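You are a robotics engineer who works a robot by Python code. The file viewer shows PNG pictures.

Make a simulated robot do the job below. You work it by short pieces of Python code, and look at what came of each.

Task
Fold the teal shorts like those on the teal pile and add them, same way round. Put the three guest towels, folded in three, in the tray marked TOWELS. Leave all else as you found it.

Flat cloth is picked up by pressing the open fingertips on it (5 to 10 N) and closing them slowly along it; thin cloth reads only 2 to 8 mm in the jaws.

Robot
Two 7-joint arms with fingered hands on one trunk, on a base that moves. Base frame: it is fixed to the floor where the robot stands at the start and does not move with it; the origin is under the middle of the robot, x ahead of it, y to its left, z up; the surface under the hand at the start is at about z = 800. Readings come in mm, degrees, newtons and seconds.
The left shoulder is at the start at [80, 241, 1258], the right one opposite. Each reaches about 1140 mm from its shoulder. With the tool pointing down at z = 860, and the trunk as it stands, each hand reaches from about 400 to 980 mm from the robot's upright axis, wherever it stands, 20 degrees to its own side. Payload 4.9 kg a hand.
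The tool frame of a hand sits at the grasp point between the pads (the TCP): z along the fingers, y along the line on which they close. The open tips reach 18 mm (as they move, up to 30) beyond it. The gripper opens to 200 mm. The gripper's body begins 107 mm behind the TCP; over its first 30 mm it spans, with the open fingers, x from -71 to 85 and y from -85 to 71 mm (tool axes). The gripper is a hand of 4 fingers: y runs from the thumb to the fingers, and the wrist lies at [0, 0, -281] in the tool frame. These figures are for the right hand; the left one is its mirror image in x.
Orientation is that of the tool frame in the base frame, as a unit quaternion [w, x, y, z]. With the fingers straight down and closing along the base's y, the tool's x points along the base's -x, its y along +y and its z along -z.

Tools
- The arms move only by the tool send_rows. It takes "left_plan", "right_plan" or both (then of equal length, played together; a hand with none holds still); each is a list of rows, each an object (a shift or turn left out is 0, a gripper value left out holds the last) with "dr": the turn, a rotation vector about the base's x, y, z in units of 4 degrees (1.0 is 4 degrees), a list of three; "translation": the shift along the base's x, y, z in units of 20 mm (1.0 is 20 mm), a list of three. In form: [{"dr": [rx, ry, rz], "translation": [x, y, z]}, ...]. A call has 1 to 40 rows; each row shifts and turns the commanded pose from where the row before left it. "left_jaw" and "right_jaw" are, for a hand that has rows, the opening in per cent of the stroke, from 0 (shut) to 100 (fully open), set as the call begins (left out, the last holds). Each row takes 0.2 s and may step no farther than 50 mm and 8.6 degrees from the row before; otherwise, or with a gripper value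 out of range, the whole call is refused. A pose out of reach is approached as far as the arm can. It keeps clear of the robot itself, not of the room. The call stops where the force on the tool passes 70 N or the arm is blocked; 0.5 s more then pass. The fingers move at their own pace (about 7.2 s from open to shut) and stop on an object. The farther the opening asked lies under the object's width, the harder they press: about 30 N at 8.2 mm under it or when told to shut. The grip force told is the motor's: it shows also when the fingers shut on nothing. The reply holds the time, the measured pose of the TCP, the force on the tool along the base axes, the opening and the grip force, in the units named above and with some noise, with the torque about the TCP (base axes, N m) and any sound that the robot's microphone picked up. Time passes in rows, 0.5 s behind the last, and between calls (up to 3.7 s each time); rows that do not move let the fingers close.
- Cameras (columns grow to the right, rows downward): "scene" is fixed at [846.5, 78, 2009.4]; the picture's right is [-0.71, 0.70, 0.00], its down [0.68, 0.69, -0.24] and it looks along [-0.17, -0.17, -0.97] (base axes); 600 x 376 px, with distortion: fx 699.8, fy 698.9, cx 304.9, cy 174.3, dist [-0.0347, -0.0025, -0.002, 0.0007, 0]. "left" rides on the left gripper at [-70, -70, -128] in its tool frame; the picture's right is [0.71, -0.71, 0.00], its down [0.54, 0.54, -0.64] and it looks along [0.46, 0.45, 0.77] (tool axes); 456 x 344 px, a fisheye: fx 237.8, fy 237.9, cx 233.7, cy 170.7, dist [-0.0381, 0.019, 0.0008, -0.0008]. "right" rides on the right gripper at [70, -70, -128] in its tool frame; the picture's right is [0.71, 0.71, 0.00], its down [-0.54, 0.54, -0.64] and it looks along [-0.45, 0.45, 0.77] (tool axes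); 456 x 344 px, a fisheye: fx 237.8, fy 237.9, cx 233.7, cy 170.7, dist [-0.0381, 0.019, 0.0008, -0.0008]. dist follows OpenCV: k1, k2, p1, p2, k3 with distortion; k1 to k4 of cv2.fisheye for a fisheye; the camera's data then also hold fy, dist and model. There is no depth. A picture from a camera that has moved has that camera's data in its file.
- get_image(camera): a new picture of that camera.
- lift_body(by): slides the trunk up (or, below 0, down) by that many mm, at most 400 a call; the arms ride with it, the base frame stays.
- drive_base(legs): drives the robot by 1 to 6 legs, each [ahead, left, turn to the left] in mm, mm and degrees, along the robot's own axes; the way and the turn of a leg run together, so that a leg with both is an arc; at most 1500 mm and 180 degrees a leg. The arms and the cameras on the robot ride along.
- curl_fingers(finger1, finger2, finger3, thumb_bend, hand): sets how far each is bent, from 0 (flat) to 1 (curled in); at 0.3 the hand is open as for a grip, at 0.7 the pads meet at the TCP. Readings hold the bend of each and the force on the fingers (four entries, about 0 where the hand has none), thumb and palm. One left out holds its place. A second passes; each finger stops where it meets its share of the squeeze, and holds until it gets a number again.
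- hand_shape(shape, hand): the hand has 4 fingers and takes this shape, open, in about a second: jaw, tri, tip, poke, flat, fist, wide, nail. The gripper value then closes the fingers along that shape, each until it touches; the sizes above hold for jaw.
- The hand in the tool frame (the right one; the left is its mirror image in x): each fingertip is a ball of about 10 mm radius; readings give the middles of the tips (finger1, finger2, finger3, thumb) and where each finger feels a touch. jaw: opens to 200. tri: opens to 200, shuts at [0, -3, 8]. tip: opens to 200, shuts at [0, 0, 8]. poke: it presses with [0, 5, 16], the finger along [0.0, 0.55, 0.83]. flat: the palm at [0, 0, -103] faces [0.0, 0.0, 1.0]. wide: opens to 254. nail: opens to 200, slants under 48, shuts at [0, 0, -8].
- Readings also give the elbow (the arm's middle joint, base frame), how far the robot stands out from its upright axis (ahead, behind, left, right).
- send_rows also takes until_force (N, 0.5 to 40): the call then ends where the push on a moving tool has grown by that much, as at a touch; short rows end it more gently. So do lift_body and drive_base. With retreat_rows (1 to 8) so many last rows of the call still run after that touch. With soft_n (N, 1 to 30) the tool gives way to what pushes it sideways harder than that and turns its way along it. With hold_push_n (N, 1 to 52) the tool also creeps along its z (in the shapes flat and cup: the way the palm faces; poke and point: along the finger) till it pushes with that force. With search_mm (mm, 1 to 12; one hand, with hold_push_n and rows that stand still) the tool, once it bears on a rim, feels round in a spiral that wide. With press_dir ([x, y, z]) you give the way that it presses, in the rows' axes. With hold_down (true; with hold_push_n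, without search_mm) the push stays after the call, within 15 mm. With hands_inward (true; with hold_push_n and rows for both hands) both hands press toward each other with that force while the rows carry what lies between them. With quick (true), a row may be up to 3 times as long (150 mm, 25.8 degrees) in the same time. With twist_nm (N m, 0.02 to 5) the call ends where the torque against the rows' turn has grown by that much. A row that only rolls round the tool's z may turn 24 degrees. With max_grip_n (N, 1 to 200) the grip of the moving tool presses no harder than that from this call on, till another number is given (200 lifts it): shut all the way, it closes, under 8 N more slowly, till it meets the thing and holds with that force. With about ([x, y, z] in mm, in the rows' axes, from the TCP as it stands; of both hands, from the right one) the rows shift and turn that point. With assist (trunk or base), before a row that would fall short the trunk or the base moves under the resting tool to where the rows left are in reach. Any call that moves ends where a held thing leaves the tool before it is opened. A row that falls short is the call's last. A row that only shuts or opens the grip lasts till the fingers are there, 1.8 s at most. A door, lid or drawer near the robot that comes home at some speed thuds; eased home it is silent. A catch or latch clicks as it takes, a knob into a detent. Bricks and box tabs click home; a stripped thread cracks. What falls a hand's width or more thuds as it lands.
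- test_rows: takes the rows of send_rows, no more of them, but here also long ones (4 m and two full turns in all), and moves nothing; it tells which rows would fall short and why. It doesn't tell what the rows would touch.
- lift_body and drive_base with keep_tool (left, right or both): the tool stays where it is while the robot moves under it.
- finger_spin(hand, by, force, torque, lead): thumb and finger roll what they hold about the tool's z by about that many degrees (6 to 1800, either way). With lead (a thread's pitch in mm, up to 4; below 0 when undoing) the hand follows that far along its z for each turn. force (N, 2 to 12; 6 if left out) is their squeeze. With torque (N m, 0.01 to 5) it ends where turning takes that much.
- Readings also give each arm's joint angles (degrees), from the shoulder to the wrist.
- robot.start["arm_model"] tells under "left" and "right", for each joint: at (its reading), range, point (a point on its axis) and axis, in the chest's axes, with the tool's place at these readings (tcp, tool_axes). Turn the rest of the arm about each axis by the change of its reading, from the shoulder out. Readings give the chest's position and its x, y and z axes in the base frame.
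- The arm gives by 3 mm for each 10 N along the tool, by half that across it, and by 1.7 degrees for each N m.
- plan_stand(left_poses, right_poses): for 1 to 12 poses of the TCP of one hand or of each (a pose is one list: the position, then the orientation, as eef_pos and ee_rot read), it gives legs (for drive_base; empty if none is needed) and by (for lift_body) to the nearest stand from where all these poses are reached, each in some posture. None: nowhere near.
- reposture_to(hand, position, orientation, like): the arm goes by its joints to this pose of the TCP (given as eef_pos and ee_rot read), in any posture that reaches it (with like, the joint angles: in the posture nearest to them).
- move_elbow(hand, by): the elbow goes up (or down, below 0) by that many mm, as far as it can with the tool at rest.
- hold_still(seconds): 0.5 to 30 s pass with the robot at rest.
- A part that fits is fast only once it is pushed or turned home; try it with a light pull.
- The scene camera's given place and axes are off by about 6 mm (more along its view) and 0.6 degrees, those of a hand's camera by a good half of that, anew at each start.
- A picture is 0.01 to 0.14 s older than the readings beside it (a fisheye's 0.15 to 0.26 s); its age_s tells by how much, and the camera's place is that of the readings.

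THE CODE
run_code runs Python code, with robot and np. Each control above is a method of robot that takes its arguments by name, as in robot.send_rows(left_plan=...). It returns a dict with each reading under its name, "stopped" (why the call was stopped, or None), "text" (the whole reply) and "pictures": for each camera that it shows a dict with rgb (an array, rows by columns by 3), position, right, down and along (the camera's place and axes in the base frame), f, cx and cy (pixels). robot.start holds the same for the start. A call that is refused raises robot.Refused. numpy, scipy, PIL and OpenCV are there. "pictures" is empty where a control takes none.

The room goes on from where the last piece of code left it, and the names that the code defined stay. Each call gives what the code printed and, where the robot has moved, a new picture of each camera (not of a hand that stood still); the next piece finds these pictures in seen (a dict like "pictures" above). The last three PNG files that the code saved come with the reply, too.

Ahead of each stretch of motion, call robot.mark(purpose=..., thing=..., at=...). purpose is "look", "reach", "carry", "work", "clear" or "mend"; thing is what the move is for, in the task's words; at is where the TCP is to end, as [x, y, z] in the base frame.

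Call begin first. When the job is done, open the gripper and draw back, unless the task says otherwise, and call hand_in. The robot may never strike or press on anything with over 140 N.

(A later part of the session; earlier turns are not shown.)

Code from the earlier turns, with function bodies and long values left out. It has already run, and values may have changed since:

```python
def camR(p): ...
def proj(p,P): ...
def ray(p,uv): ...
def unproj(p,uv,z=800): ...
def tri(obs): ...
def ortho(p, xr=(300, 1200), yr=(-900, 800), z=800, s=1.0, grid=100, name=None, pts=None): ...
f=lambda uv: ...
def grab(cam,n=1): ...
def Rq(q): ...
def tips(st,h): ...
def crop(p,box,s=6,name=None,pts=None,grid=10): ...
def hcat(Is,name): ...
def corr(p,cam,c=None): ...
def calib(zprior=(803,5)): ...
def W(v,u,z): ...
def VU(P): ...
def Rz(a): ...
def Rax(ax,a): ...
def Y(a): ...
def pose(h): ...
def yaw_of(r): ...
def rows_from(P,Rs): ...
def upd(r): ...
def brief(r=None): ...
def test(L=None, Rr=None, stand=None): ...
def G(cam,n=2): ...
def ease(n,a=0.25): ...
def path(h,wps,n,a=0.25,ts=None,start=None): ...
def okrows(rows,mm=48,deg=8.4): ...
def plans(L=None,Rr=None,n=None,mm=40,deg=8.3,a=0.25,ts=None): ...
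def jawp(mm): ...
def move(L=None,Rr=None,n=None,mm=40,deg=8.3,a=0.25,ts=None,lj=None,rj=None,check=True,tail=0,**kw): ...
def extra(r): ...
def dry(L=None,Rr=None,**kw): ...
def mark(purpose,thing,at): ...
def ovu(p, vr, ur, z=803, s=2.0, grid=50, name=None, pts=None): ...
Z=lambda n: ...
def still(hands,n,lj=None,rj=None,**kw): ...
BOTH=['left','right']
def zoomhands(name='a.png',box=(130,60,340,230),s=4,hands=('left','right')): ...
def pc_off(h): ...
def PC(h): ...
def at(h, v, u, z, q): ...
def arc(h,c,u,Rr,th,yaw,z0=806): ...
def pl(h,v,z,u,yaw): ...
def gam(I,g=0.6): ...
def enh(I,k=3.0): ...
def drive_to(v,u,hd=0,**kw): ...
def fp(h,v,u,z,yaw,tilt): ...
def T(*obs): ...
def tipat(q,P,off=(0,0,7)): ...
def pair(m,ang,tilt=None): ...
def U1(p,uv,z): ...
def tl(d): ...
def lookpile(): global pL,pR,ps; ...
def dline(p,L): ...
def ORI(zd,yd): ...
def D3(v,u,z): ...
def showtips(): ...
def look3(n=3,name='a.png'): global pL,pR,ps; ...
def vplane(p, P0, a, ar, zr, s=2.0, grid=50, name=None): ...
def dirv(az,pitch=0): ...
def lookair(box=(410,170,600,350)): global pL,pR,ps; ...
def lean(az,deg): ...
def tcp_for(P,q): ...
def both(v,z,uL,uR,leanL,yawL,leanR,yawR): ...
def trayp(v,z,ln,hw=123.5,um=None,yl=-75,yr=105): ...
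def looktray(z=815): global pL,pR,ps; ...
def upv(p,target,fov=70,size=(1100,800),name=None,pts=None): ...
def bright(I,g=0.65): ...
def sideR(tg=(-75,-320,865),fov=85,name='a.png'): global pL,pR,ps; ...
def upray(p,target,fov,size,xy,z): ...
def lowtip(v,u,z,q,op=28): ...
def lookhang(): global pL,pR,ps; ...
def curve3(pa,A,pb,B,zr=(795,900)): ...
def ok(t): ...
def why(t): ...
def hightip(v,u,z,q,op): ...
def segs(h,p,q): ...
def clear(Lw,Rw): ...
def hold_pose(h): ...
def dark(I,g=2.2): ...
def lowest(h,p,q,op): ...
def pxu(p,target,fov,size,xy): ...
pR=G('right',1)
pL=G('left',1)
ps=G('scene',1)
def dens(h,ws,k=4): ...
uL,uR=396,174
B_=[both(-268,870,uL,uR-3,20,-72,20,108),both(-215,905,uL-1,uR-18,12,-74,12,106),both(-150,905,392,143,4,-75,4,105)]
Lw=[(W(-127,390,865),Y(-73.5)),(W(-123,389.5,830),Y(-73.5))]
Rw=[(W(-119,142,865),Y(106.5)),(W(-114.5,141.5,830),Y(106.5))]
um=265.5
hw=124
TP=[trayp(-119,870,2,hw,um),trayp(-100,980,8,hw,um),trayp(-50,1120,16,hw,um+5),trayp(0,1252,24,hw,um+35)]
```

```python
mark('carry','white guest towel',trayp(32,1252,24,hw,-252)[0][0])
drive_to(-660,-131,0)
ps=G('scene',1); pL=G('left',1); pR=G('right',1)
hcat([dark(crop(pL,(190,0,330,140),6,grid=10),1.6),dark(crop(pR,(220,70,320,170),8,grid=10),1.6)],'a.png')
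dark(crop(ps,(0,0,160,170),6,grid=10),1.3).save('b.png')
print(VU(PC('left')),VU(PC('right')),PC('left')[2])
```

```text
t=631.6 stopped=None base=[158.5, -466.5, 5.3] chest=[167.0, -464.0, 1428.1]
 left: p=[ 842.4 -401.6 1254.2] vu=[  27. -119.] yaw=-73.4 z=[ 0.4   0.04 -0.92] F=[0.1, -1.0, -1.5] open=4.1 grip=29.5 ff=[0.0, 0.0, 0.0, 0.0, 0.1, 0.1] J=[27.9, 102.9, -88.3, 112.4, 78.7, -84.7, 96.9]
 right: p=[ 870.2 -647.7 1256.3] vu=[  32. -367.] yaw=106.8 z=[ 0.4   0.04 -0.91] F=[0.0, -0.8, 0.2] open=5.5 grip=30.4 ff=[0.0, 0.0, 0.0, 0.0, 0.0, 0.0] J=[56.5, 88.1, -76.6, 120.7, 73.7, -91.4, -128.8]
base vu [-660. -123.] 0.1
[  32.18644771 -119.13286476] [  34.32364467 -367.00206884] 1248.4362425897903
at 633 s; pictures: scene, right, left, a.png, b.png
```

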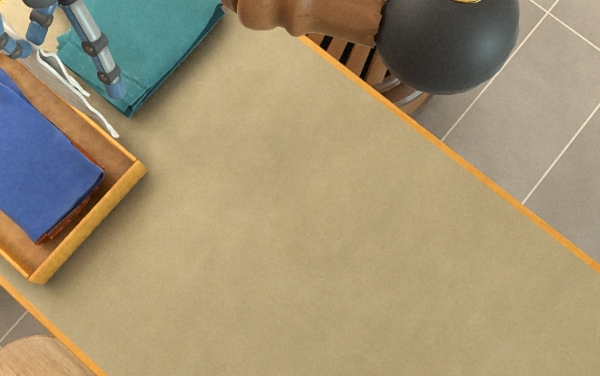

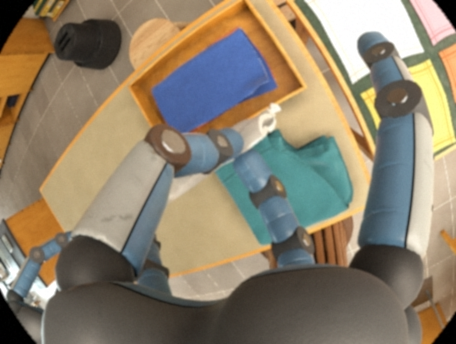

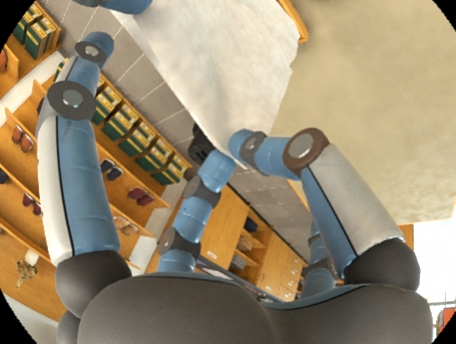

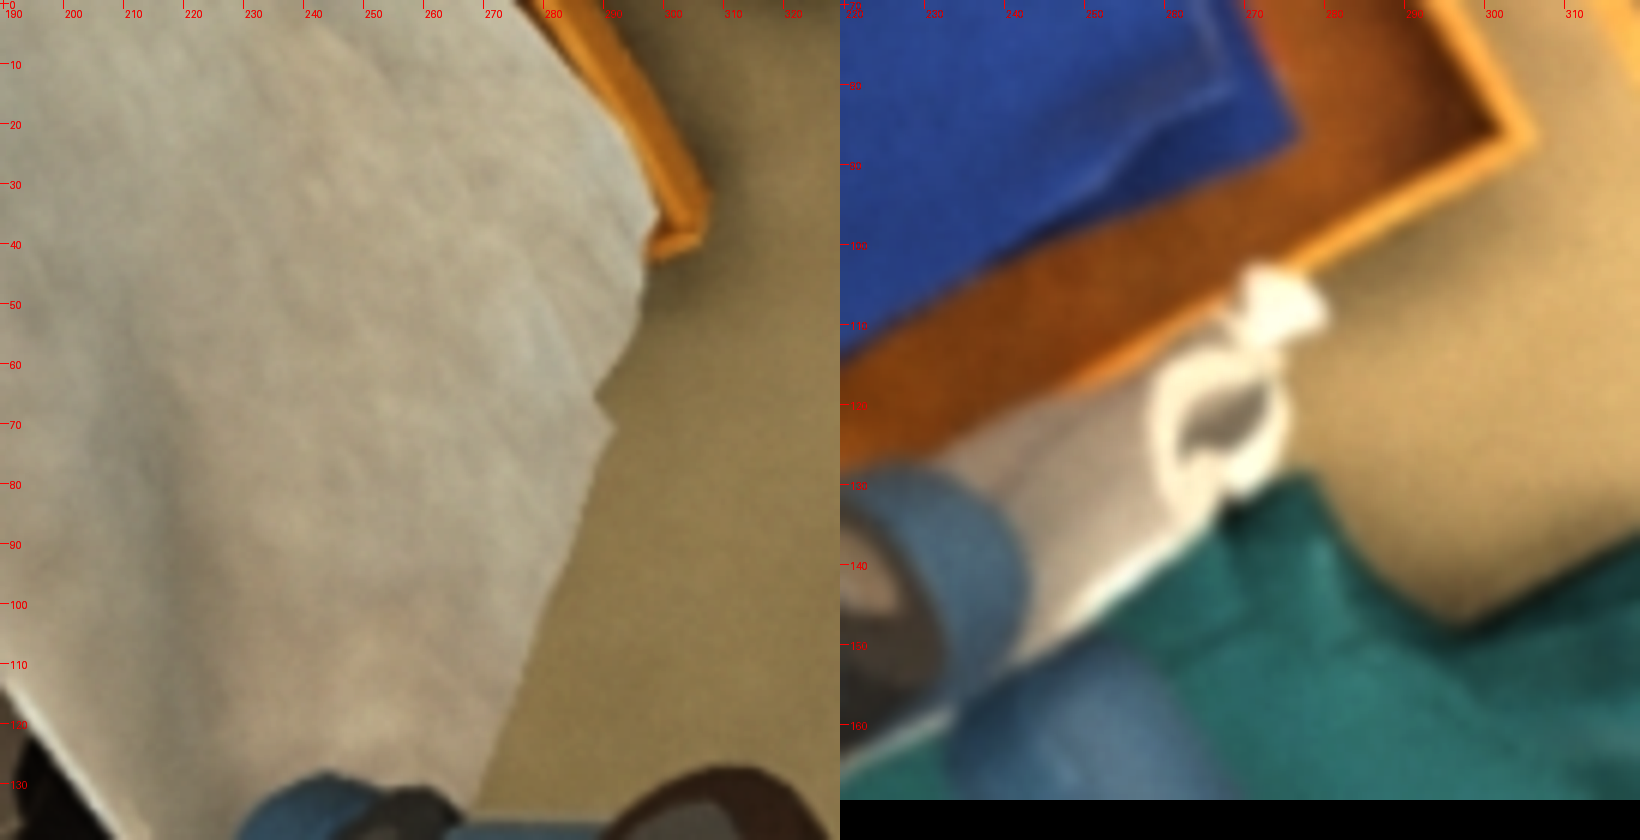

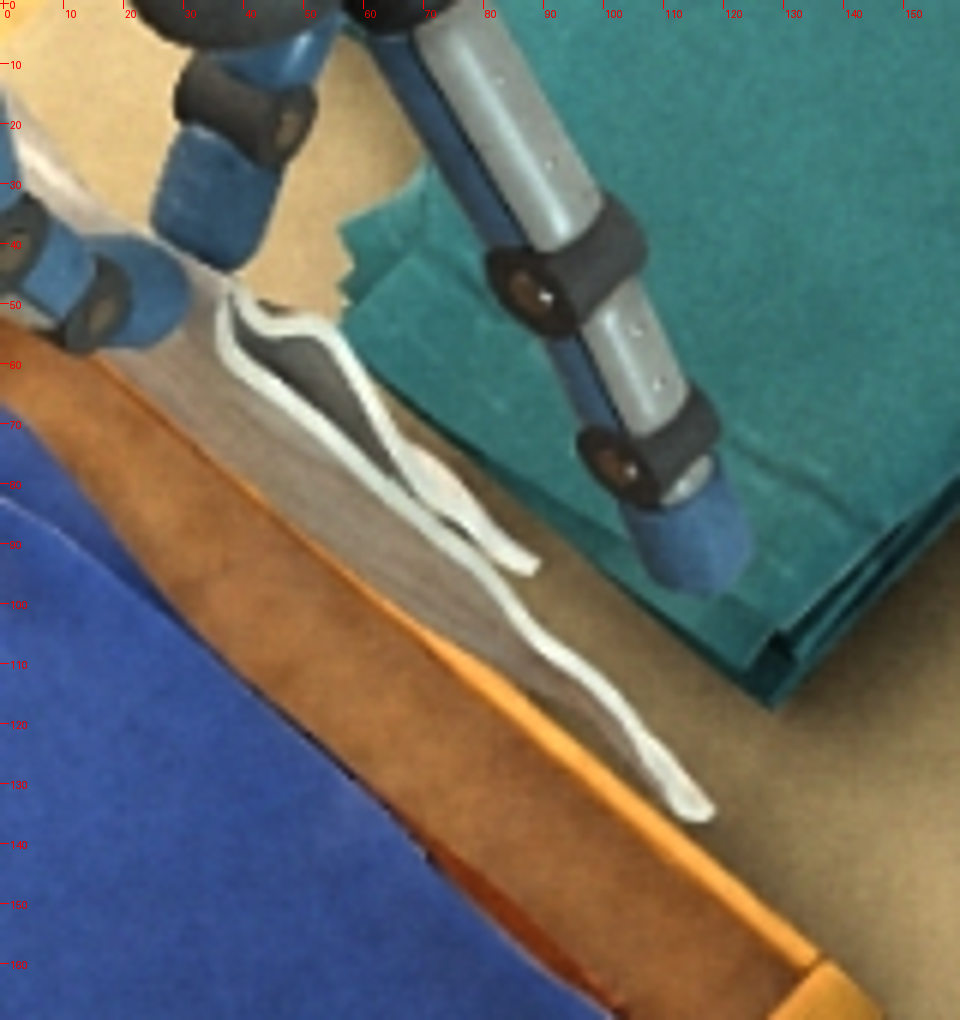

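```python
bL=T((pL,(299,35)),(ps,(117,135.5)))
fL=T((pL,(292,71)),(ps,(88,94)))
for z in (915,930): print('right bottom',z,VU(U1(pR,(280,108),z)).round(),VU(U1(pR,(272,103),z)).round())
hcat([crop(ps,(0,130,130,260),7,grid=10),crop(pR,(140,20,290,140),7,grid=10)],'a.png')
```

```text
[ 36. -94.] 922.8 [0.2, 0.2]
[ 24. -98.] 1090.2 [0.9, 0.9]
right bottom 915 [  34. -383.] [  51. -374.]
right bottom 930 [  34. -384.] [  51. -375.]
at 633 s; pictures: a.png
```

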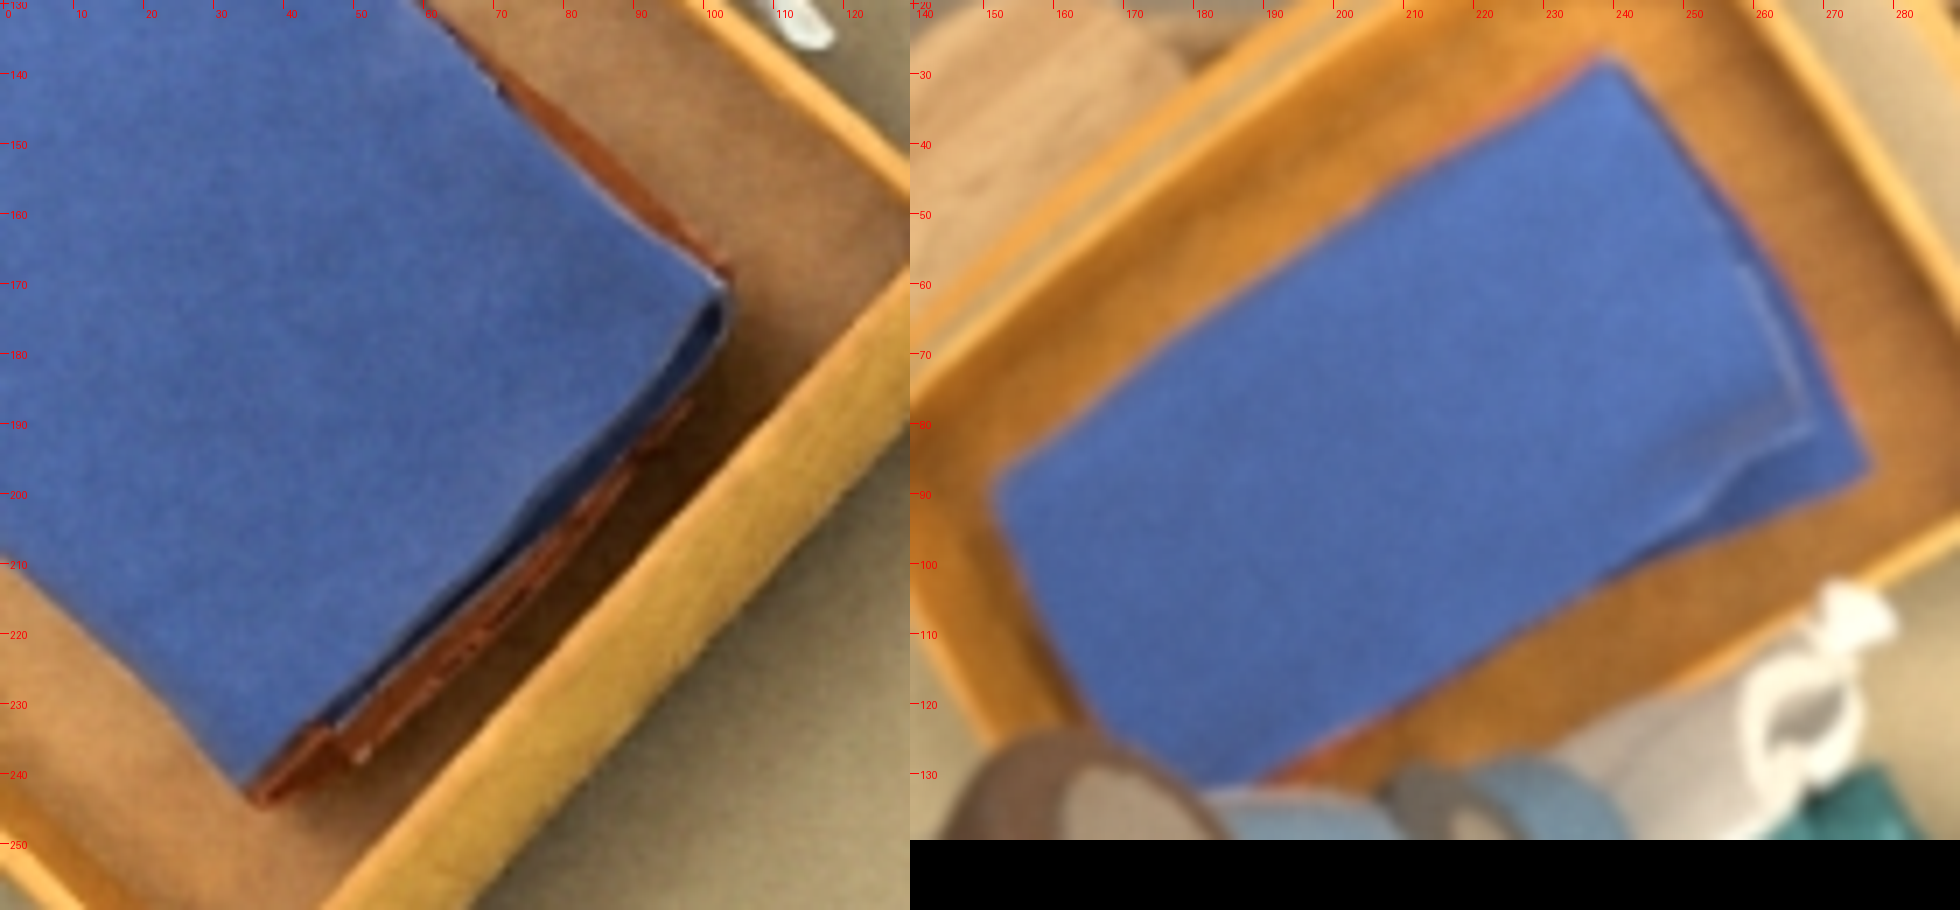

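```python
T((ps,(34,242.5)),(pR,(151,89.5)))
print(VU(U1(pR,(239,27.5),842)).round(),VU(U1(pR,(268,81),848)).round(),VU(U1(pR,(277,86),830)).round(),VU(U1(ps,(102,170),846)).round())
```

```text
[ 261. -108.] 834.6 [1.9, 1.9]
[ 251. -399.] [  99. -386.] [  79. -397.] [  94. -103.]
at 633 s; pictures: none, as the robot has not moved
```

```python
umW=-254; dz=21
seq=[(70,1212+dz,26),(91,1172+dz,28),(100,1160+dz,28),(121,1143+dz,29),(204,1080+dz,32),(290,1006+dz,35)]
TP=[trayp(v,z,ln,hw,umW) for v,z,ln in seq]
mark('work','white guest towel',trayp(113,867,0,hw,umW)[0][0])
move(L=[t[0] for t in TP[:2]],Rr=[t[1] for t in TP[:2]],mm=16,tail=2)
move(L=[t[0] for t in TP[2:]],Rr=[t[1] for t in TP[2:]],mm=18)
looktray(845)
```

```text
rows 9
t=635.7 stopped=None base=[158.6, -466.7, 5.3] chest=[168.0, -465.6, 1427.7]
 left: p=[ 901.7 -407.6 1198.6] vu=[  85. -131.] yaw=-73.6 z=[ 0.47  0.04 -0.88] F=[-1.1, -2.0, -0.2] open=4.1 grip=29.8 ff=[0.0, 0.0, 0.0, 0.0, 0.0, 0.0] J=[25.2, 98.6, -94.2, 106.7, 68.8, -79.9, 95.0]
 right: p=[ 928.1 -654.3 1198.8] vu=[  89. -379.] yaw=106.1 z=[ 0.46  0.04 -0.89] F=[0.2, 0.3, -0.1] open=5.5 grip=30.0 ff=[0.0, 0.0, 0.1, 0.1, 0.0, 0.1] J=[55.4, 83.5, -82.2, 115.3, 63.4, -85.2, -131.5]
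  > left joints allow a turn about the tool's z of: [270.0, -100.0]
  > right joints allow a turn about the tool's z of: [330.0, -50.0]
rows 18
t=640.4 stopped=None base=[158.6, -466.7, 5.3] chest=[169.6, -465.4, 1428.4]
 left: p=[1098.9 -389.7 1031.2] vu=[ 283. -131.] yaw=-73.1 z=[ 0.57  0.05 -0.82] F=[-0.6, -0.6, -0.2] open=4.1 grip=29.9 ff=[0.0, 0.0, 0.0, 0.0, 0.0, 0.0] J=[13.3, 84.7, -104.6, 69.7, 55.4, -58.6, 81.1]
 right: p=[1124.5 -635.7 1032.2] vu=[ 287. -378.] yaw=107.5 z=[ 0.58  0.05 -0.82] F=[-0.8, -0.5, -0.1] open=5.5 grip=29.7 ff=[0.1, 0.0, 0.0, 0.0, 0.0, 0.0] J=[40.5, 73.2, -90.0, 79.8, 48.2, -60.5, -143.2]
  > left joints allow a turn about the tool's z of: [260.0, -140.0]
  > right joints allow a turn about the tool's z of: [360.0, -60.0]
at 641 s; pictures: scene, right, left, a.png, h.png
```

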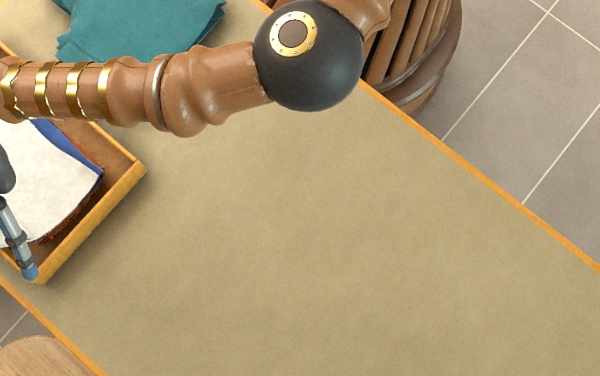

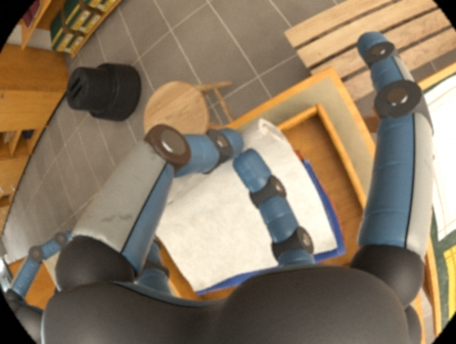

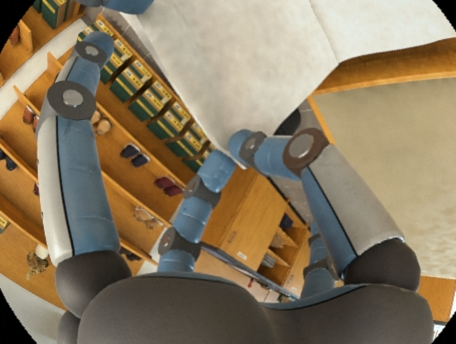

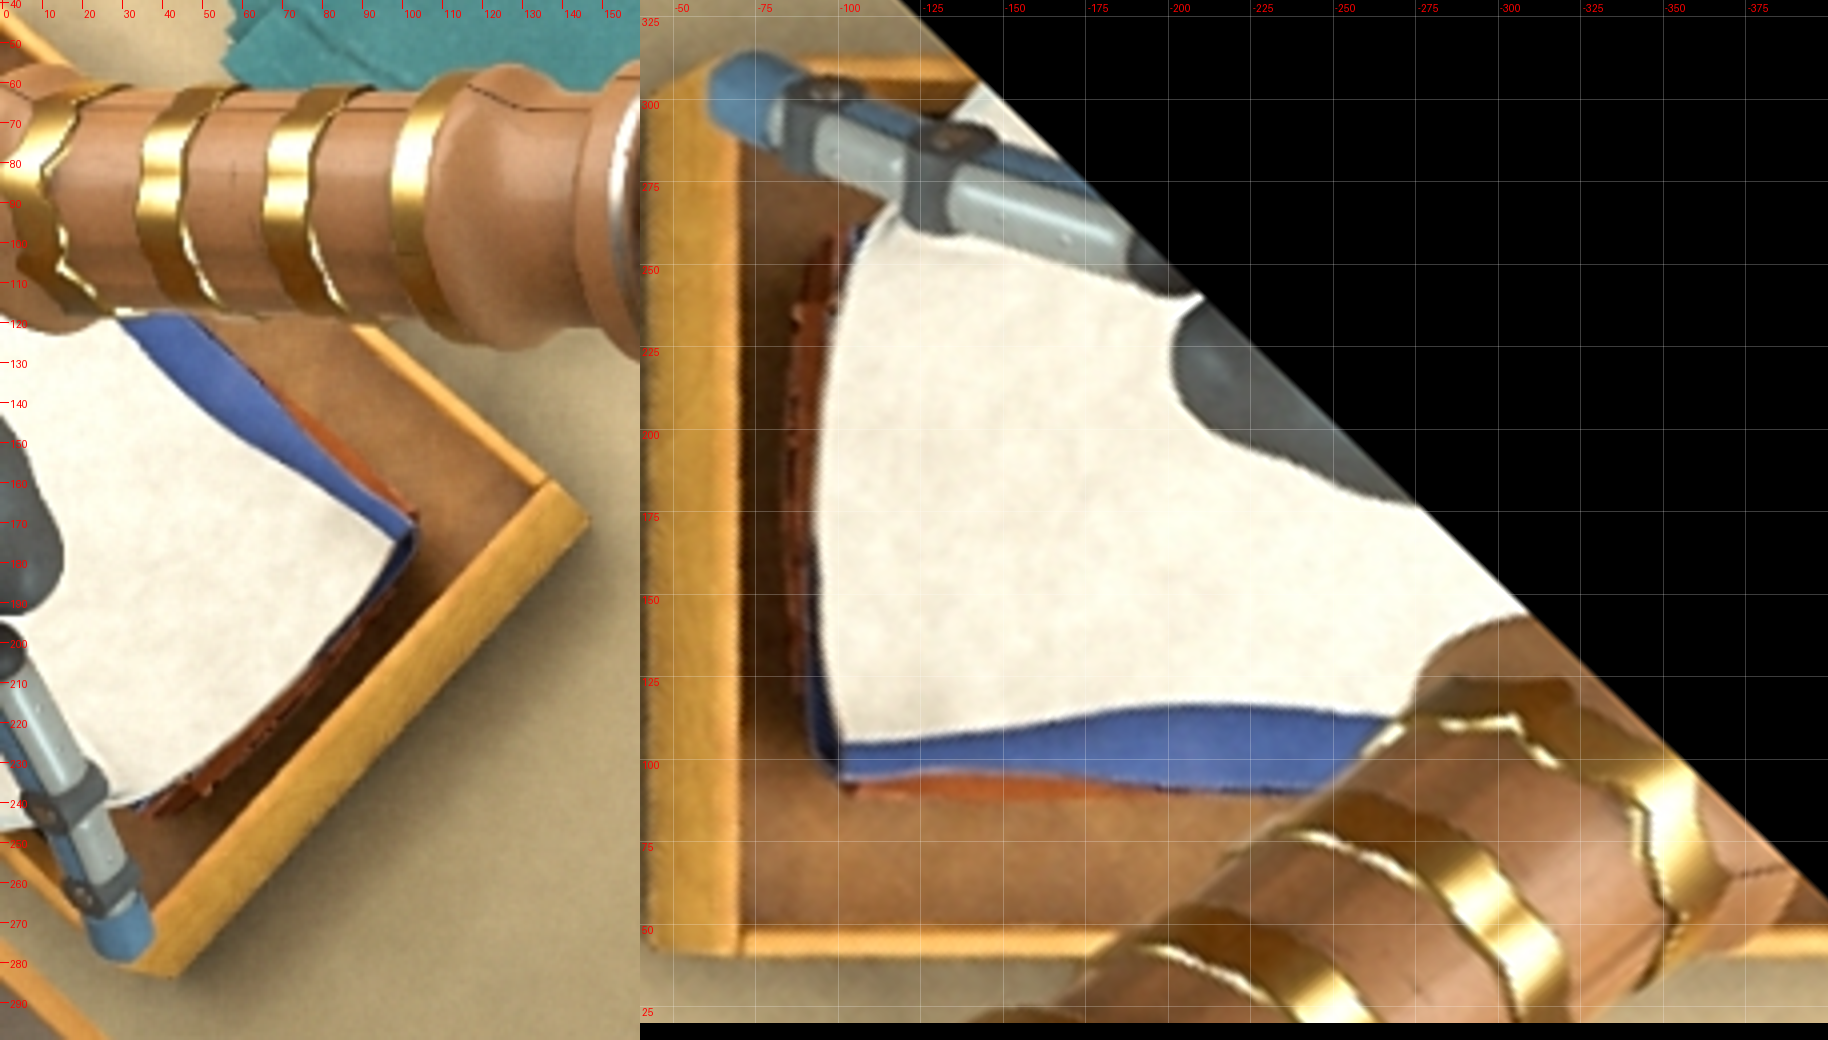

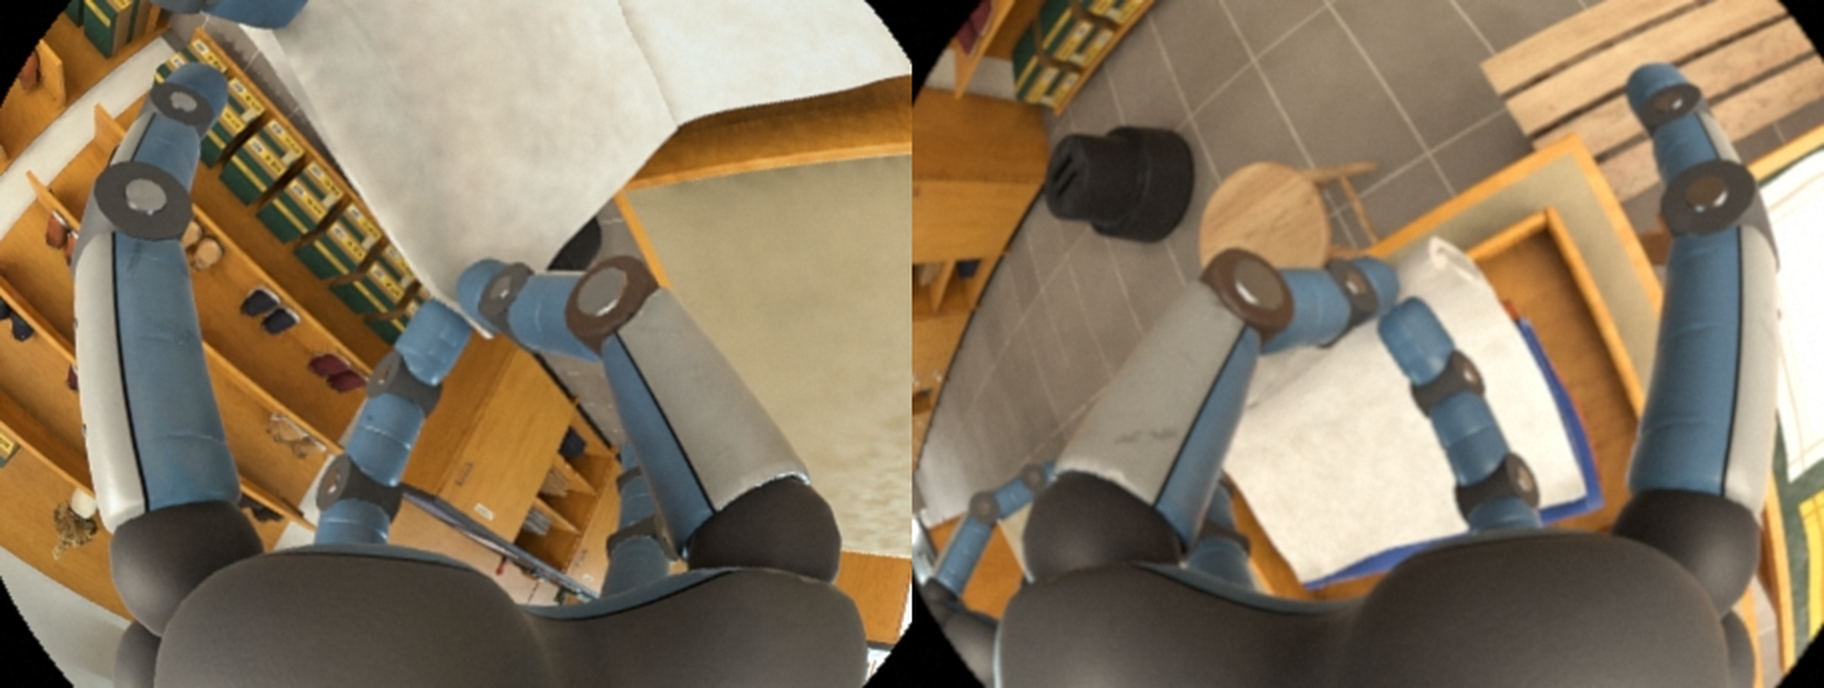

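```python
seq=[(286,1012,35),(259,1005,32),(230,995,28),(195,975,21),(158,941,12),(130,901,4),(117,874,1),(118,867,0)]
TP=[trayp(v,z,ln,hw,umW+1) for v,z,ln in seq]
move(L=[t[0] for t in TP],Rr=[t[1] for t in TP],mm=16)
showtips()
looktray(858)
```

```text
rows 20
t=646.2 stopped=None base=[158.6, -466.7, 5.3] chest=[168.7, -465.5, 1428.2]
 left: p=[ 930.1 -403.5  874.9] vu=[ 114. -129.] yaw=-75.0 z=[ 0.01  0.   -1.  ] F=[1.1, -1.0, 0.3] open=4.1 grip=29.9 ff=[0.0, 0.1, 0.0, 0.0, 0.1, 0.0] J=[11.9, 73.8, -102.6, 63.6, 79.9, -71.5, 65.1]
 right: p=[ 957.9 -650.3  873.1] vu=[ 119. -378.] yaw=105.0 z=[-0.  0. -1.] F=[-0.5, -0.6, 2.4] open=5.5 grip=29.8 ff=[0.0, 0.1, 0.0, 0.1, 0.0, 0.0] J=[38.7, 67.3, -95.0, 72.6, 69.4, -78.6, -152.9]
  > left joints allow a turn about the tool's z of: [230.0, -110.0]
  > right joints allow a turn about the tool's z of: [350.0, -20.0]
left [([134.0, -244.0], 868), ([126.0, -127.0], 867), ([93.0, -10.0], 870), ([106.0, -130.0], 868)]
right [([140.0, -492.0], 865), ([110.0, -379.0], 867), ([98.0, -252.0], 873), ([128.0, -375.0], 866)]
at 646 s; pictures: scene, right, left, a.png, h.png
```

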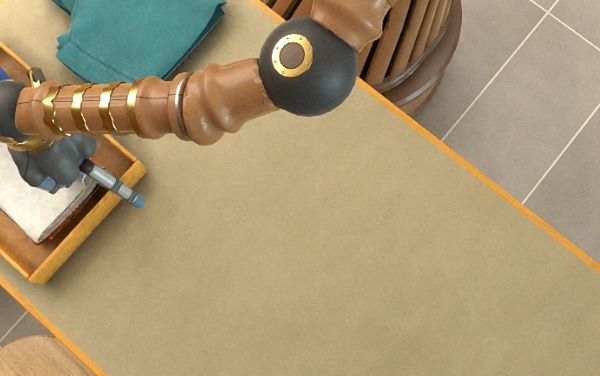

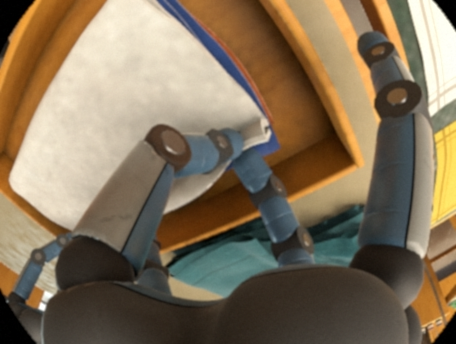

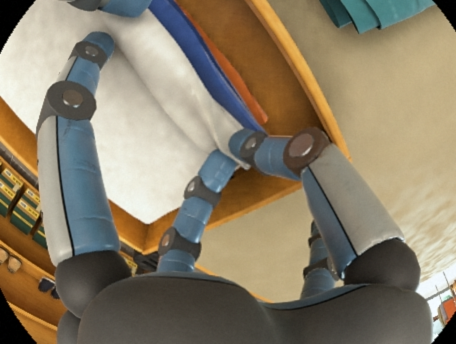

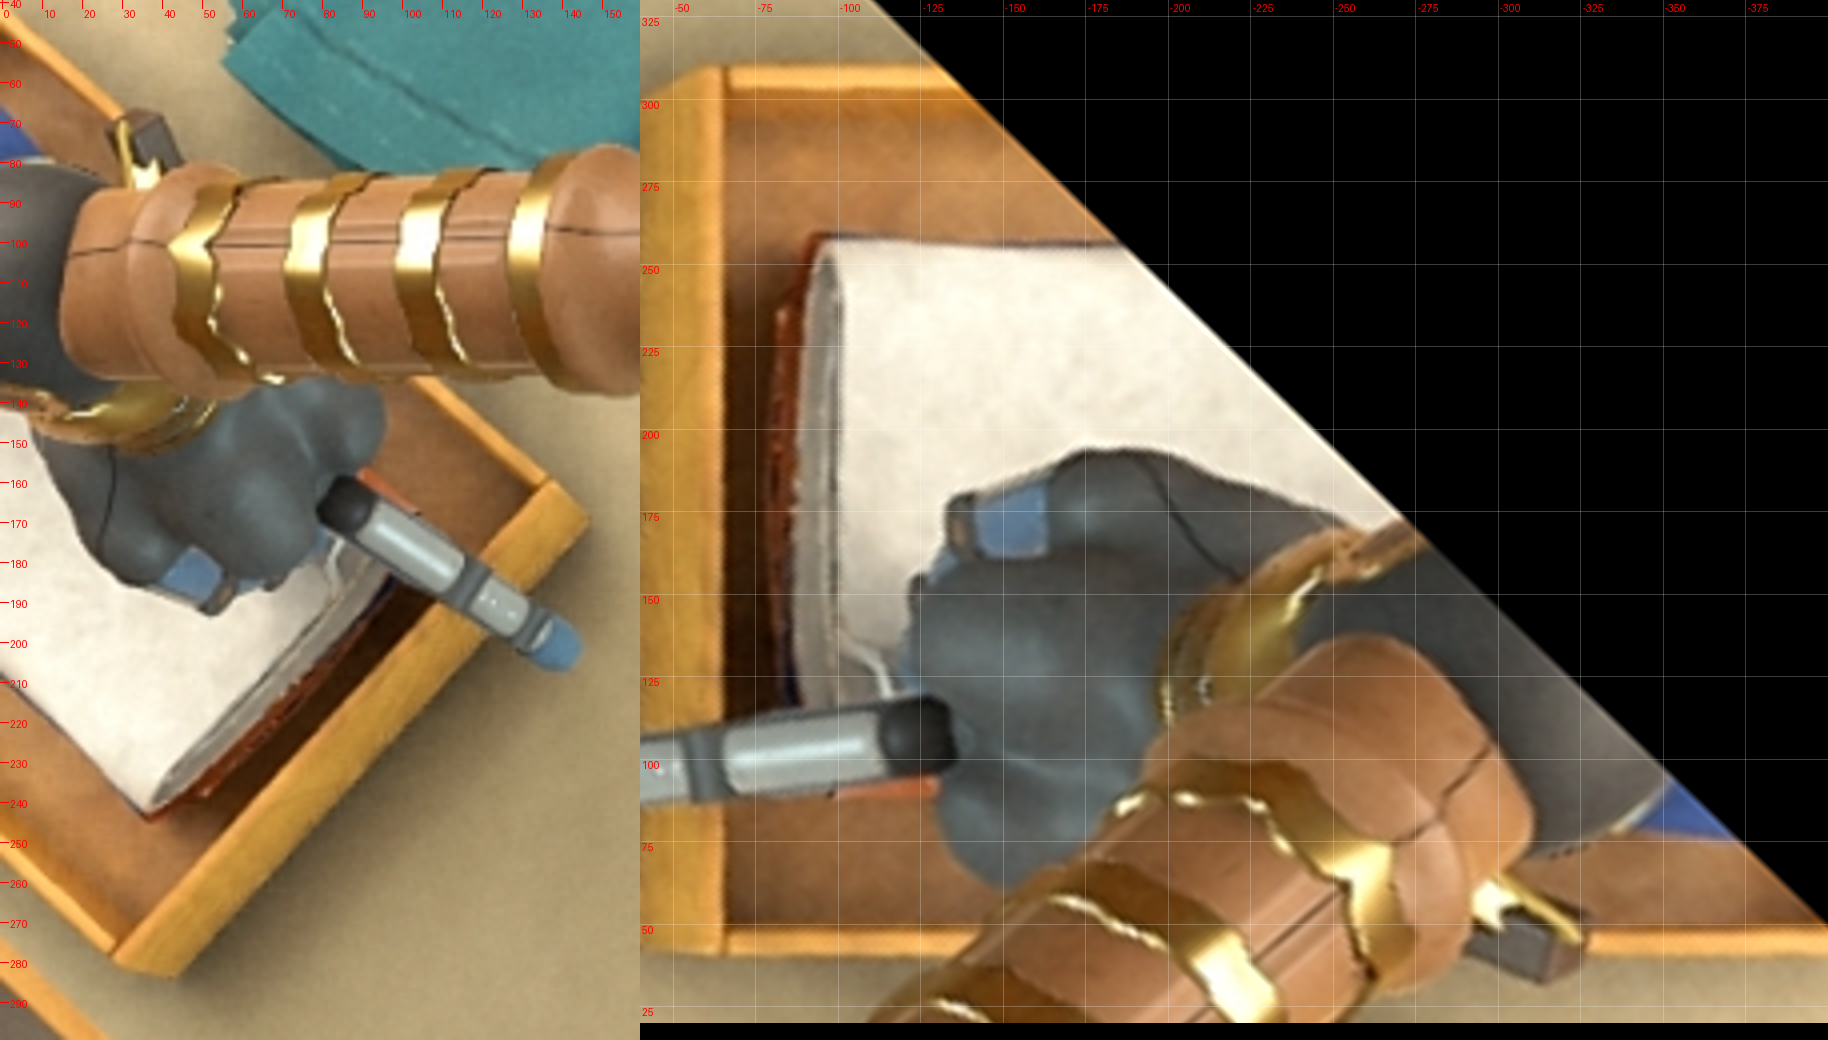

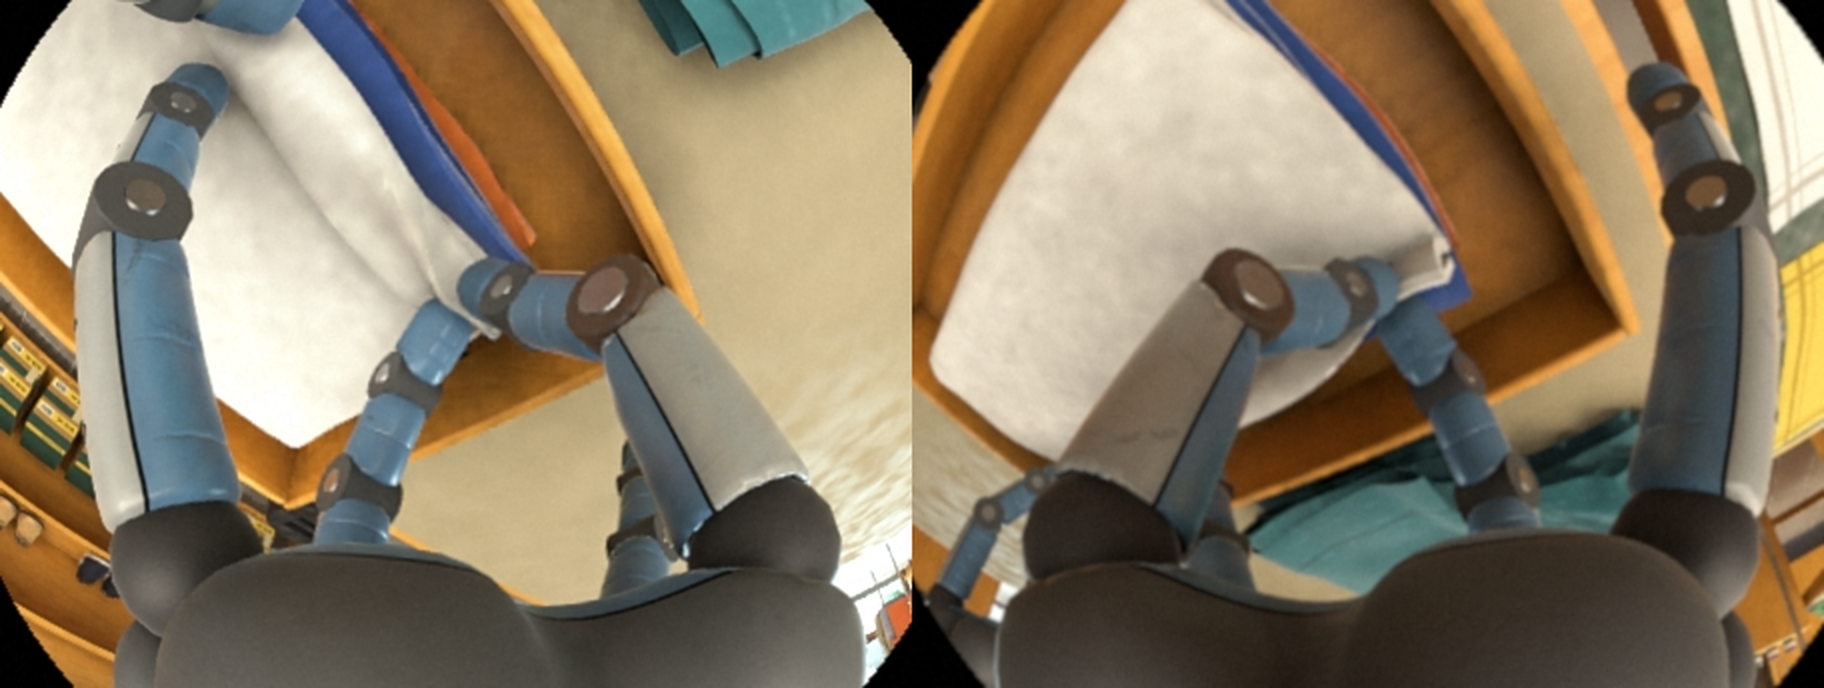

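```python
pl0,ql0=pose('left'); pr0,qr0=pose('right')
mark('clear','white guest towel',pl0+D3(-40,10,130))
move(L=[(pl0+D3(-4,0,3),ql0)],Rr=[(pr0+D3(-4,0,3),qr0)],n=6,lj=34,rj=34,a=0.05)
move(L=[(pl0+D3(-8,0,40),ql0),(pl0+D3(-40,10,130),lean(0,5)*ql0)],Rr=[(pr0+D3(-8,0,40),qr0),(pr0+D3(-40,10,130),lean(0,5)*qr0)],mm=24)
looktray(858)
hcat([dark(ovu(pR,(40,310),(-450,-60),z=858,s=2.3,grid=50),1.6),dark(ovu(pL,(40,310),(-450,-60),z=858,s=2.3,grid=50),1.6)],'b.png')
```

```text
rows 6
t=648.5 stopped=None base=[158.6, -466.7, 5.3] chest=[168.8, -465.4, 1428.2]
 left: p=[ 926.2 -403.5  878.1] vu=[ 110. -129.] yaw=-75.0 z=[ 0.01  0.   -1.  ] F=[-0.3, -1.1, -1.3] open=33.7 grip=0.1 ff=[0.1, 0.1, 0.0, 0.0, 0.0, 0.0] J=[12.5, 74.0, -102.6, 65.0, 79.7, -71.8, 65.9]
 right: p=[ 953.3 -651.4  876.1] vu=[ 115. -378.] yaw=105.0 z=[-0.  0. -1.] F=[-0.7, -1.1, -0.3] open=32.9 grip=0.1 ff=[0.0, 0.1, 0.1, 0.0, 0.1, 0.0] J=[39.5, 67.3, -95.1, 74.0, 69.2, -79.0, -152.2]
  > left joints allow a turn about the tool's z of: [230.0, -110.0]
  > right joints allow a turn about the tool's z of: [350.0, -20.0]
rows 7
t=650.9 stopped=None base=[158.6, -466.7, 5.3] chest=[168.3, -465.5, 1427.5]
 left: p=[ 889.2 -397.6 1004.6] vu=[  74. -120.] yaw=-75.1 z=[ 0.09  0.01 -1.  ] F=[-0.4, -1.6, -1.7] open=33.3 grip=0.1 ff=[0.0, 0.1, 0.0, 0.0, 0.1, 0.1] J=[21.1, 83.6, -100.7, 87.6, 78.9, -77.1, 78.7]
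 right: p=[ 916.6 -643.  1003.3] vu=[  79. -367.] yaw=104.9 z=[ 0.09  0.01 -1.  ] F=[1.5, 0.1, -0.1] open=32.9 grip=0.1 ff=[0.0, 0.1, 0.1, 0.1, 0.0, 0.0] J=[47.0, 73.8, -91.9, 95.3, 69.6, -86.1, -141.0]
  > left joints allow a turn about the tool's z of: [250.0, -120.0]
  > right joints allow a turn about the tool's z of: [330.0, -30.0]
at 651 s; pictures: scene, right, left, a.png, h.png, b.png
```

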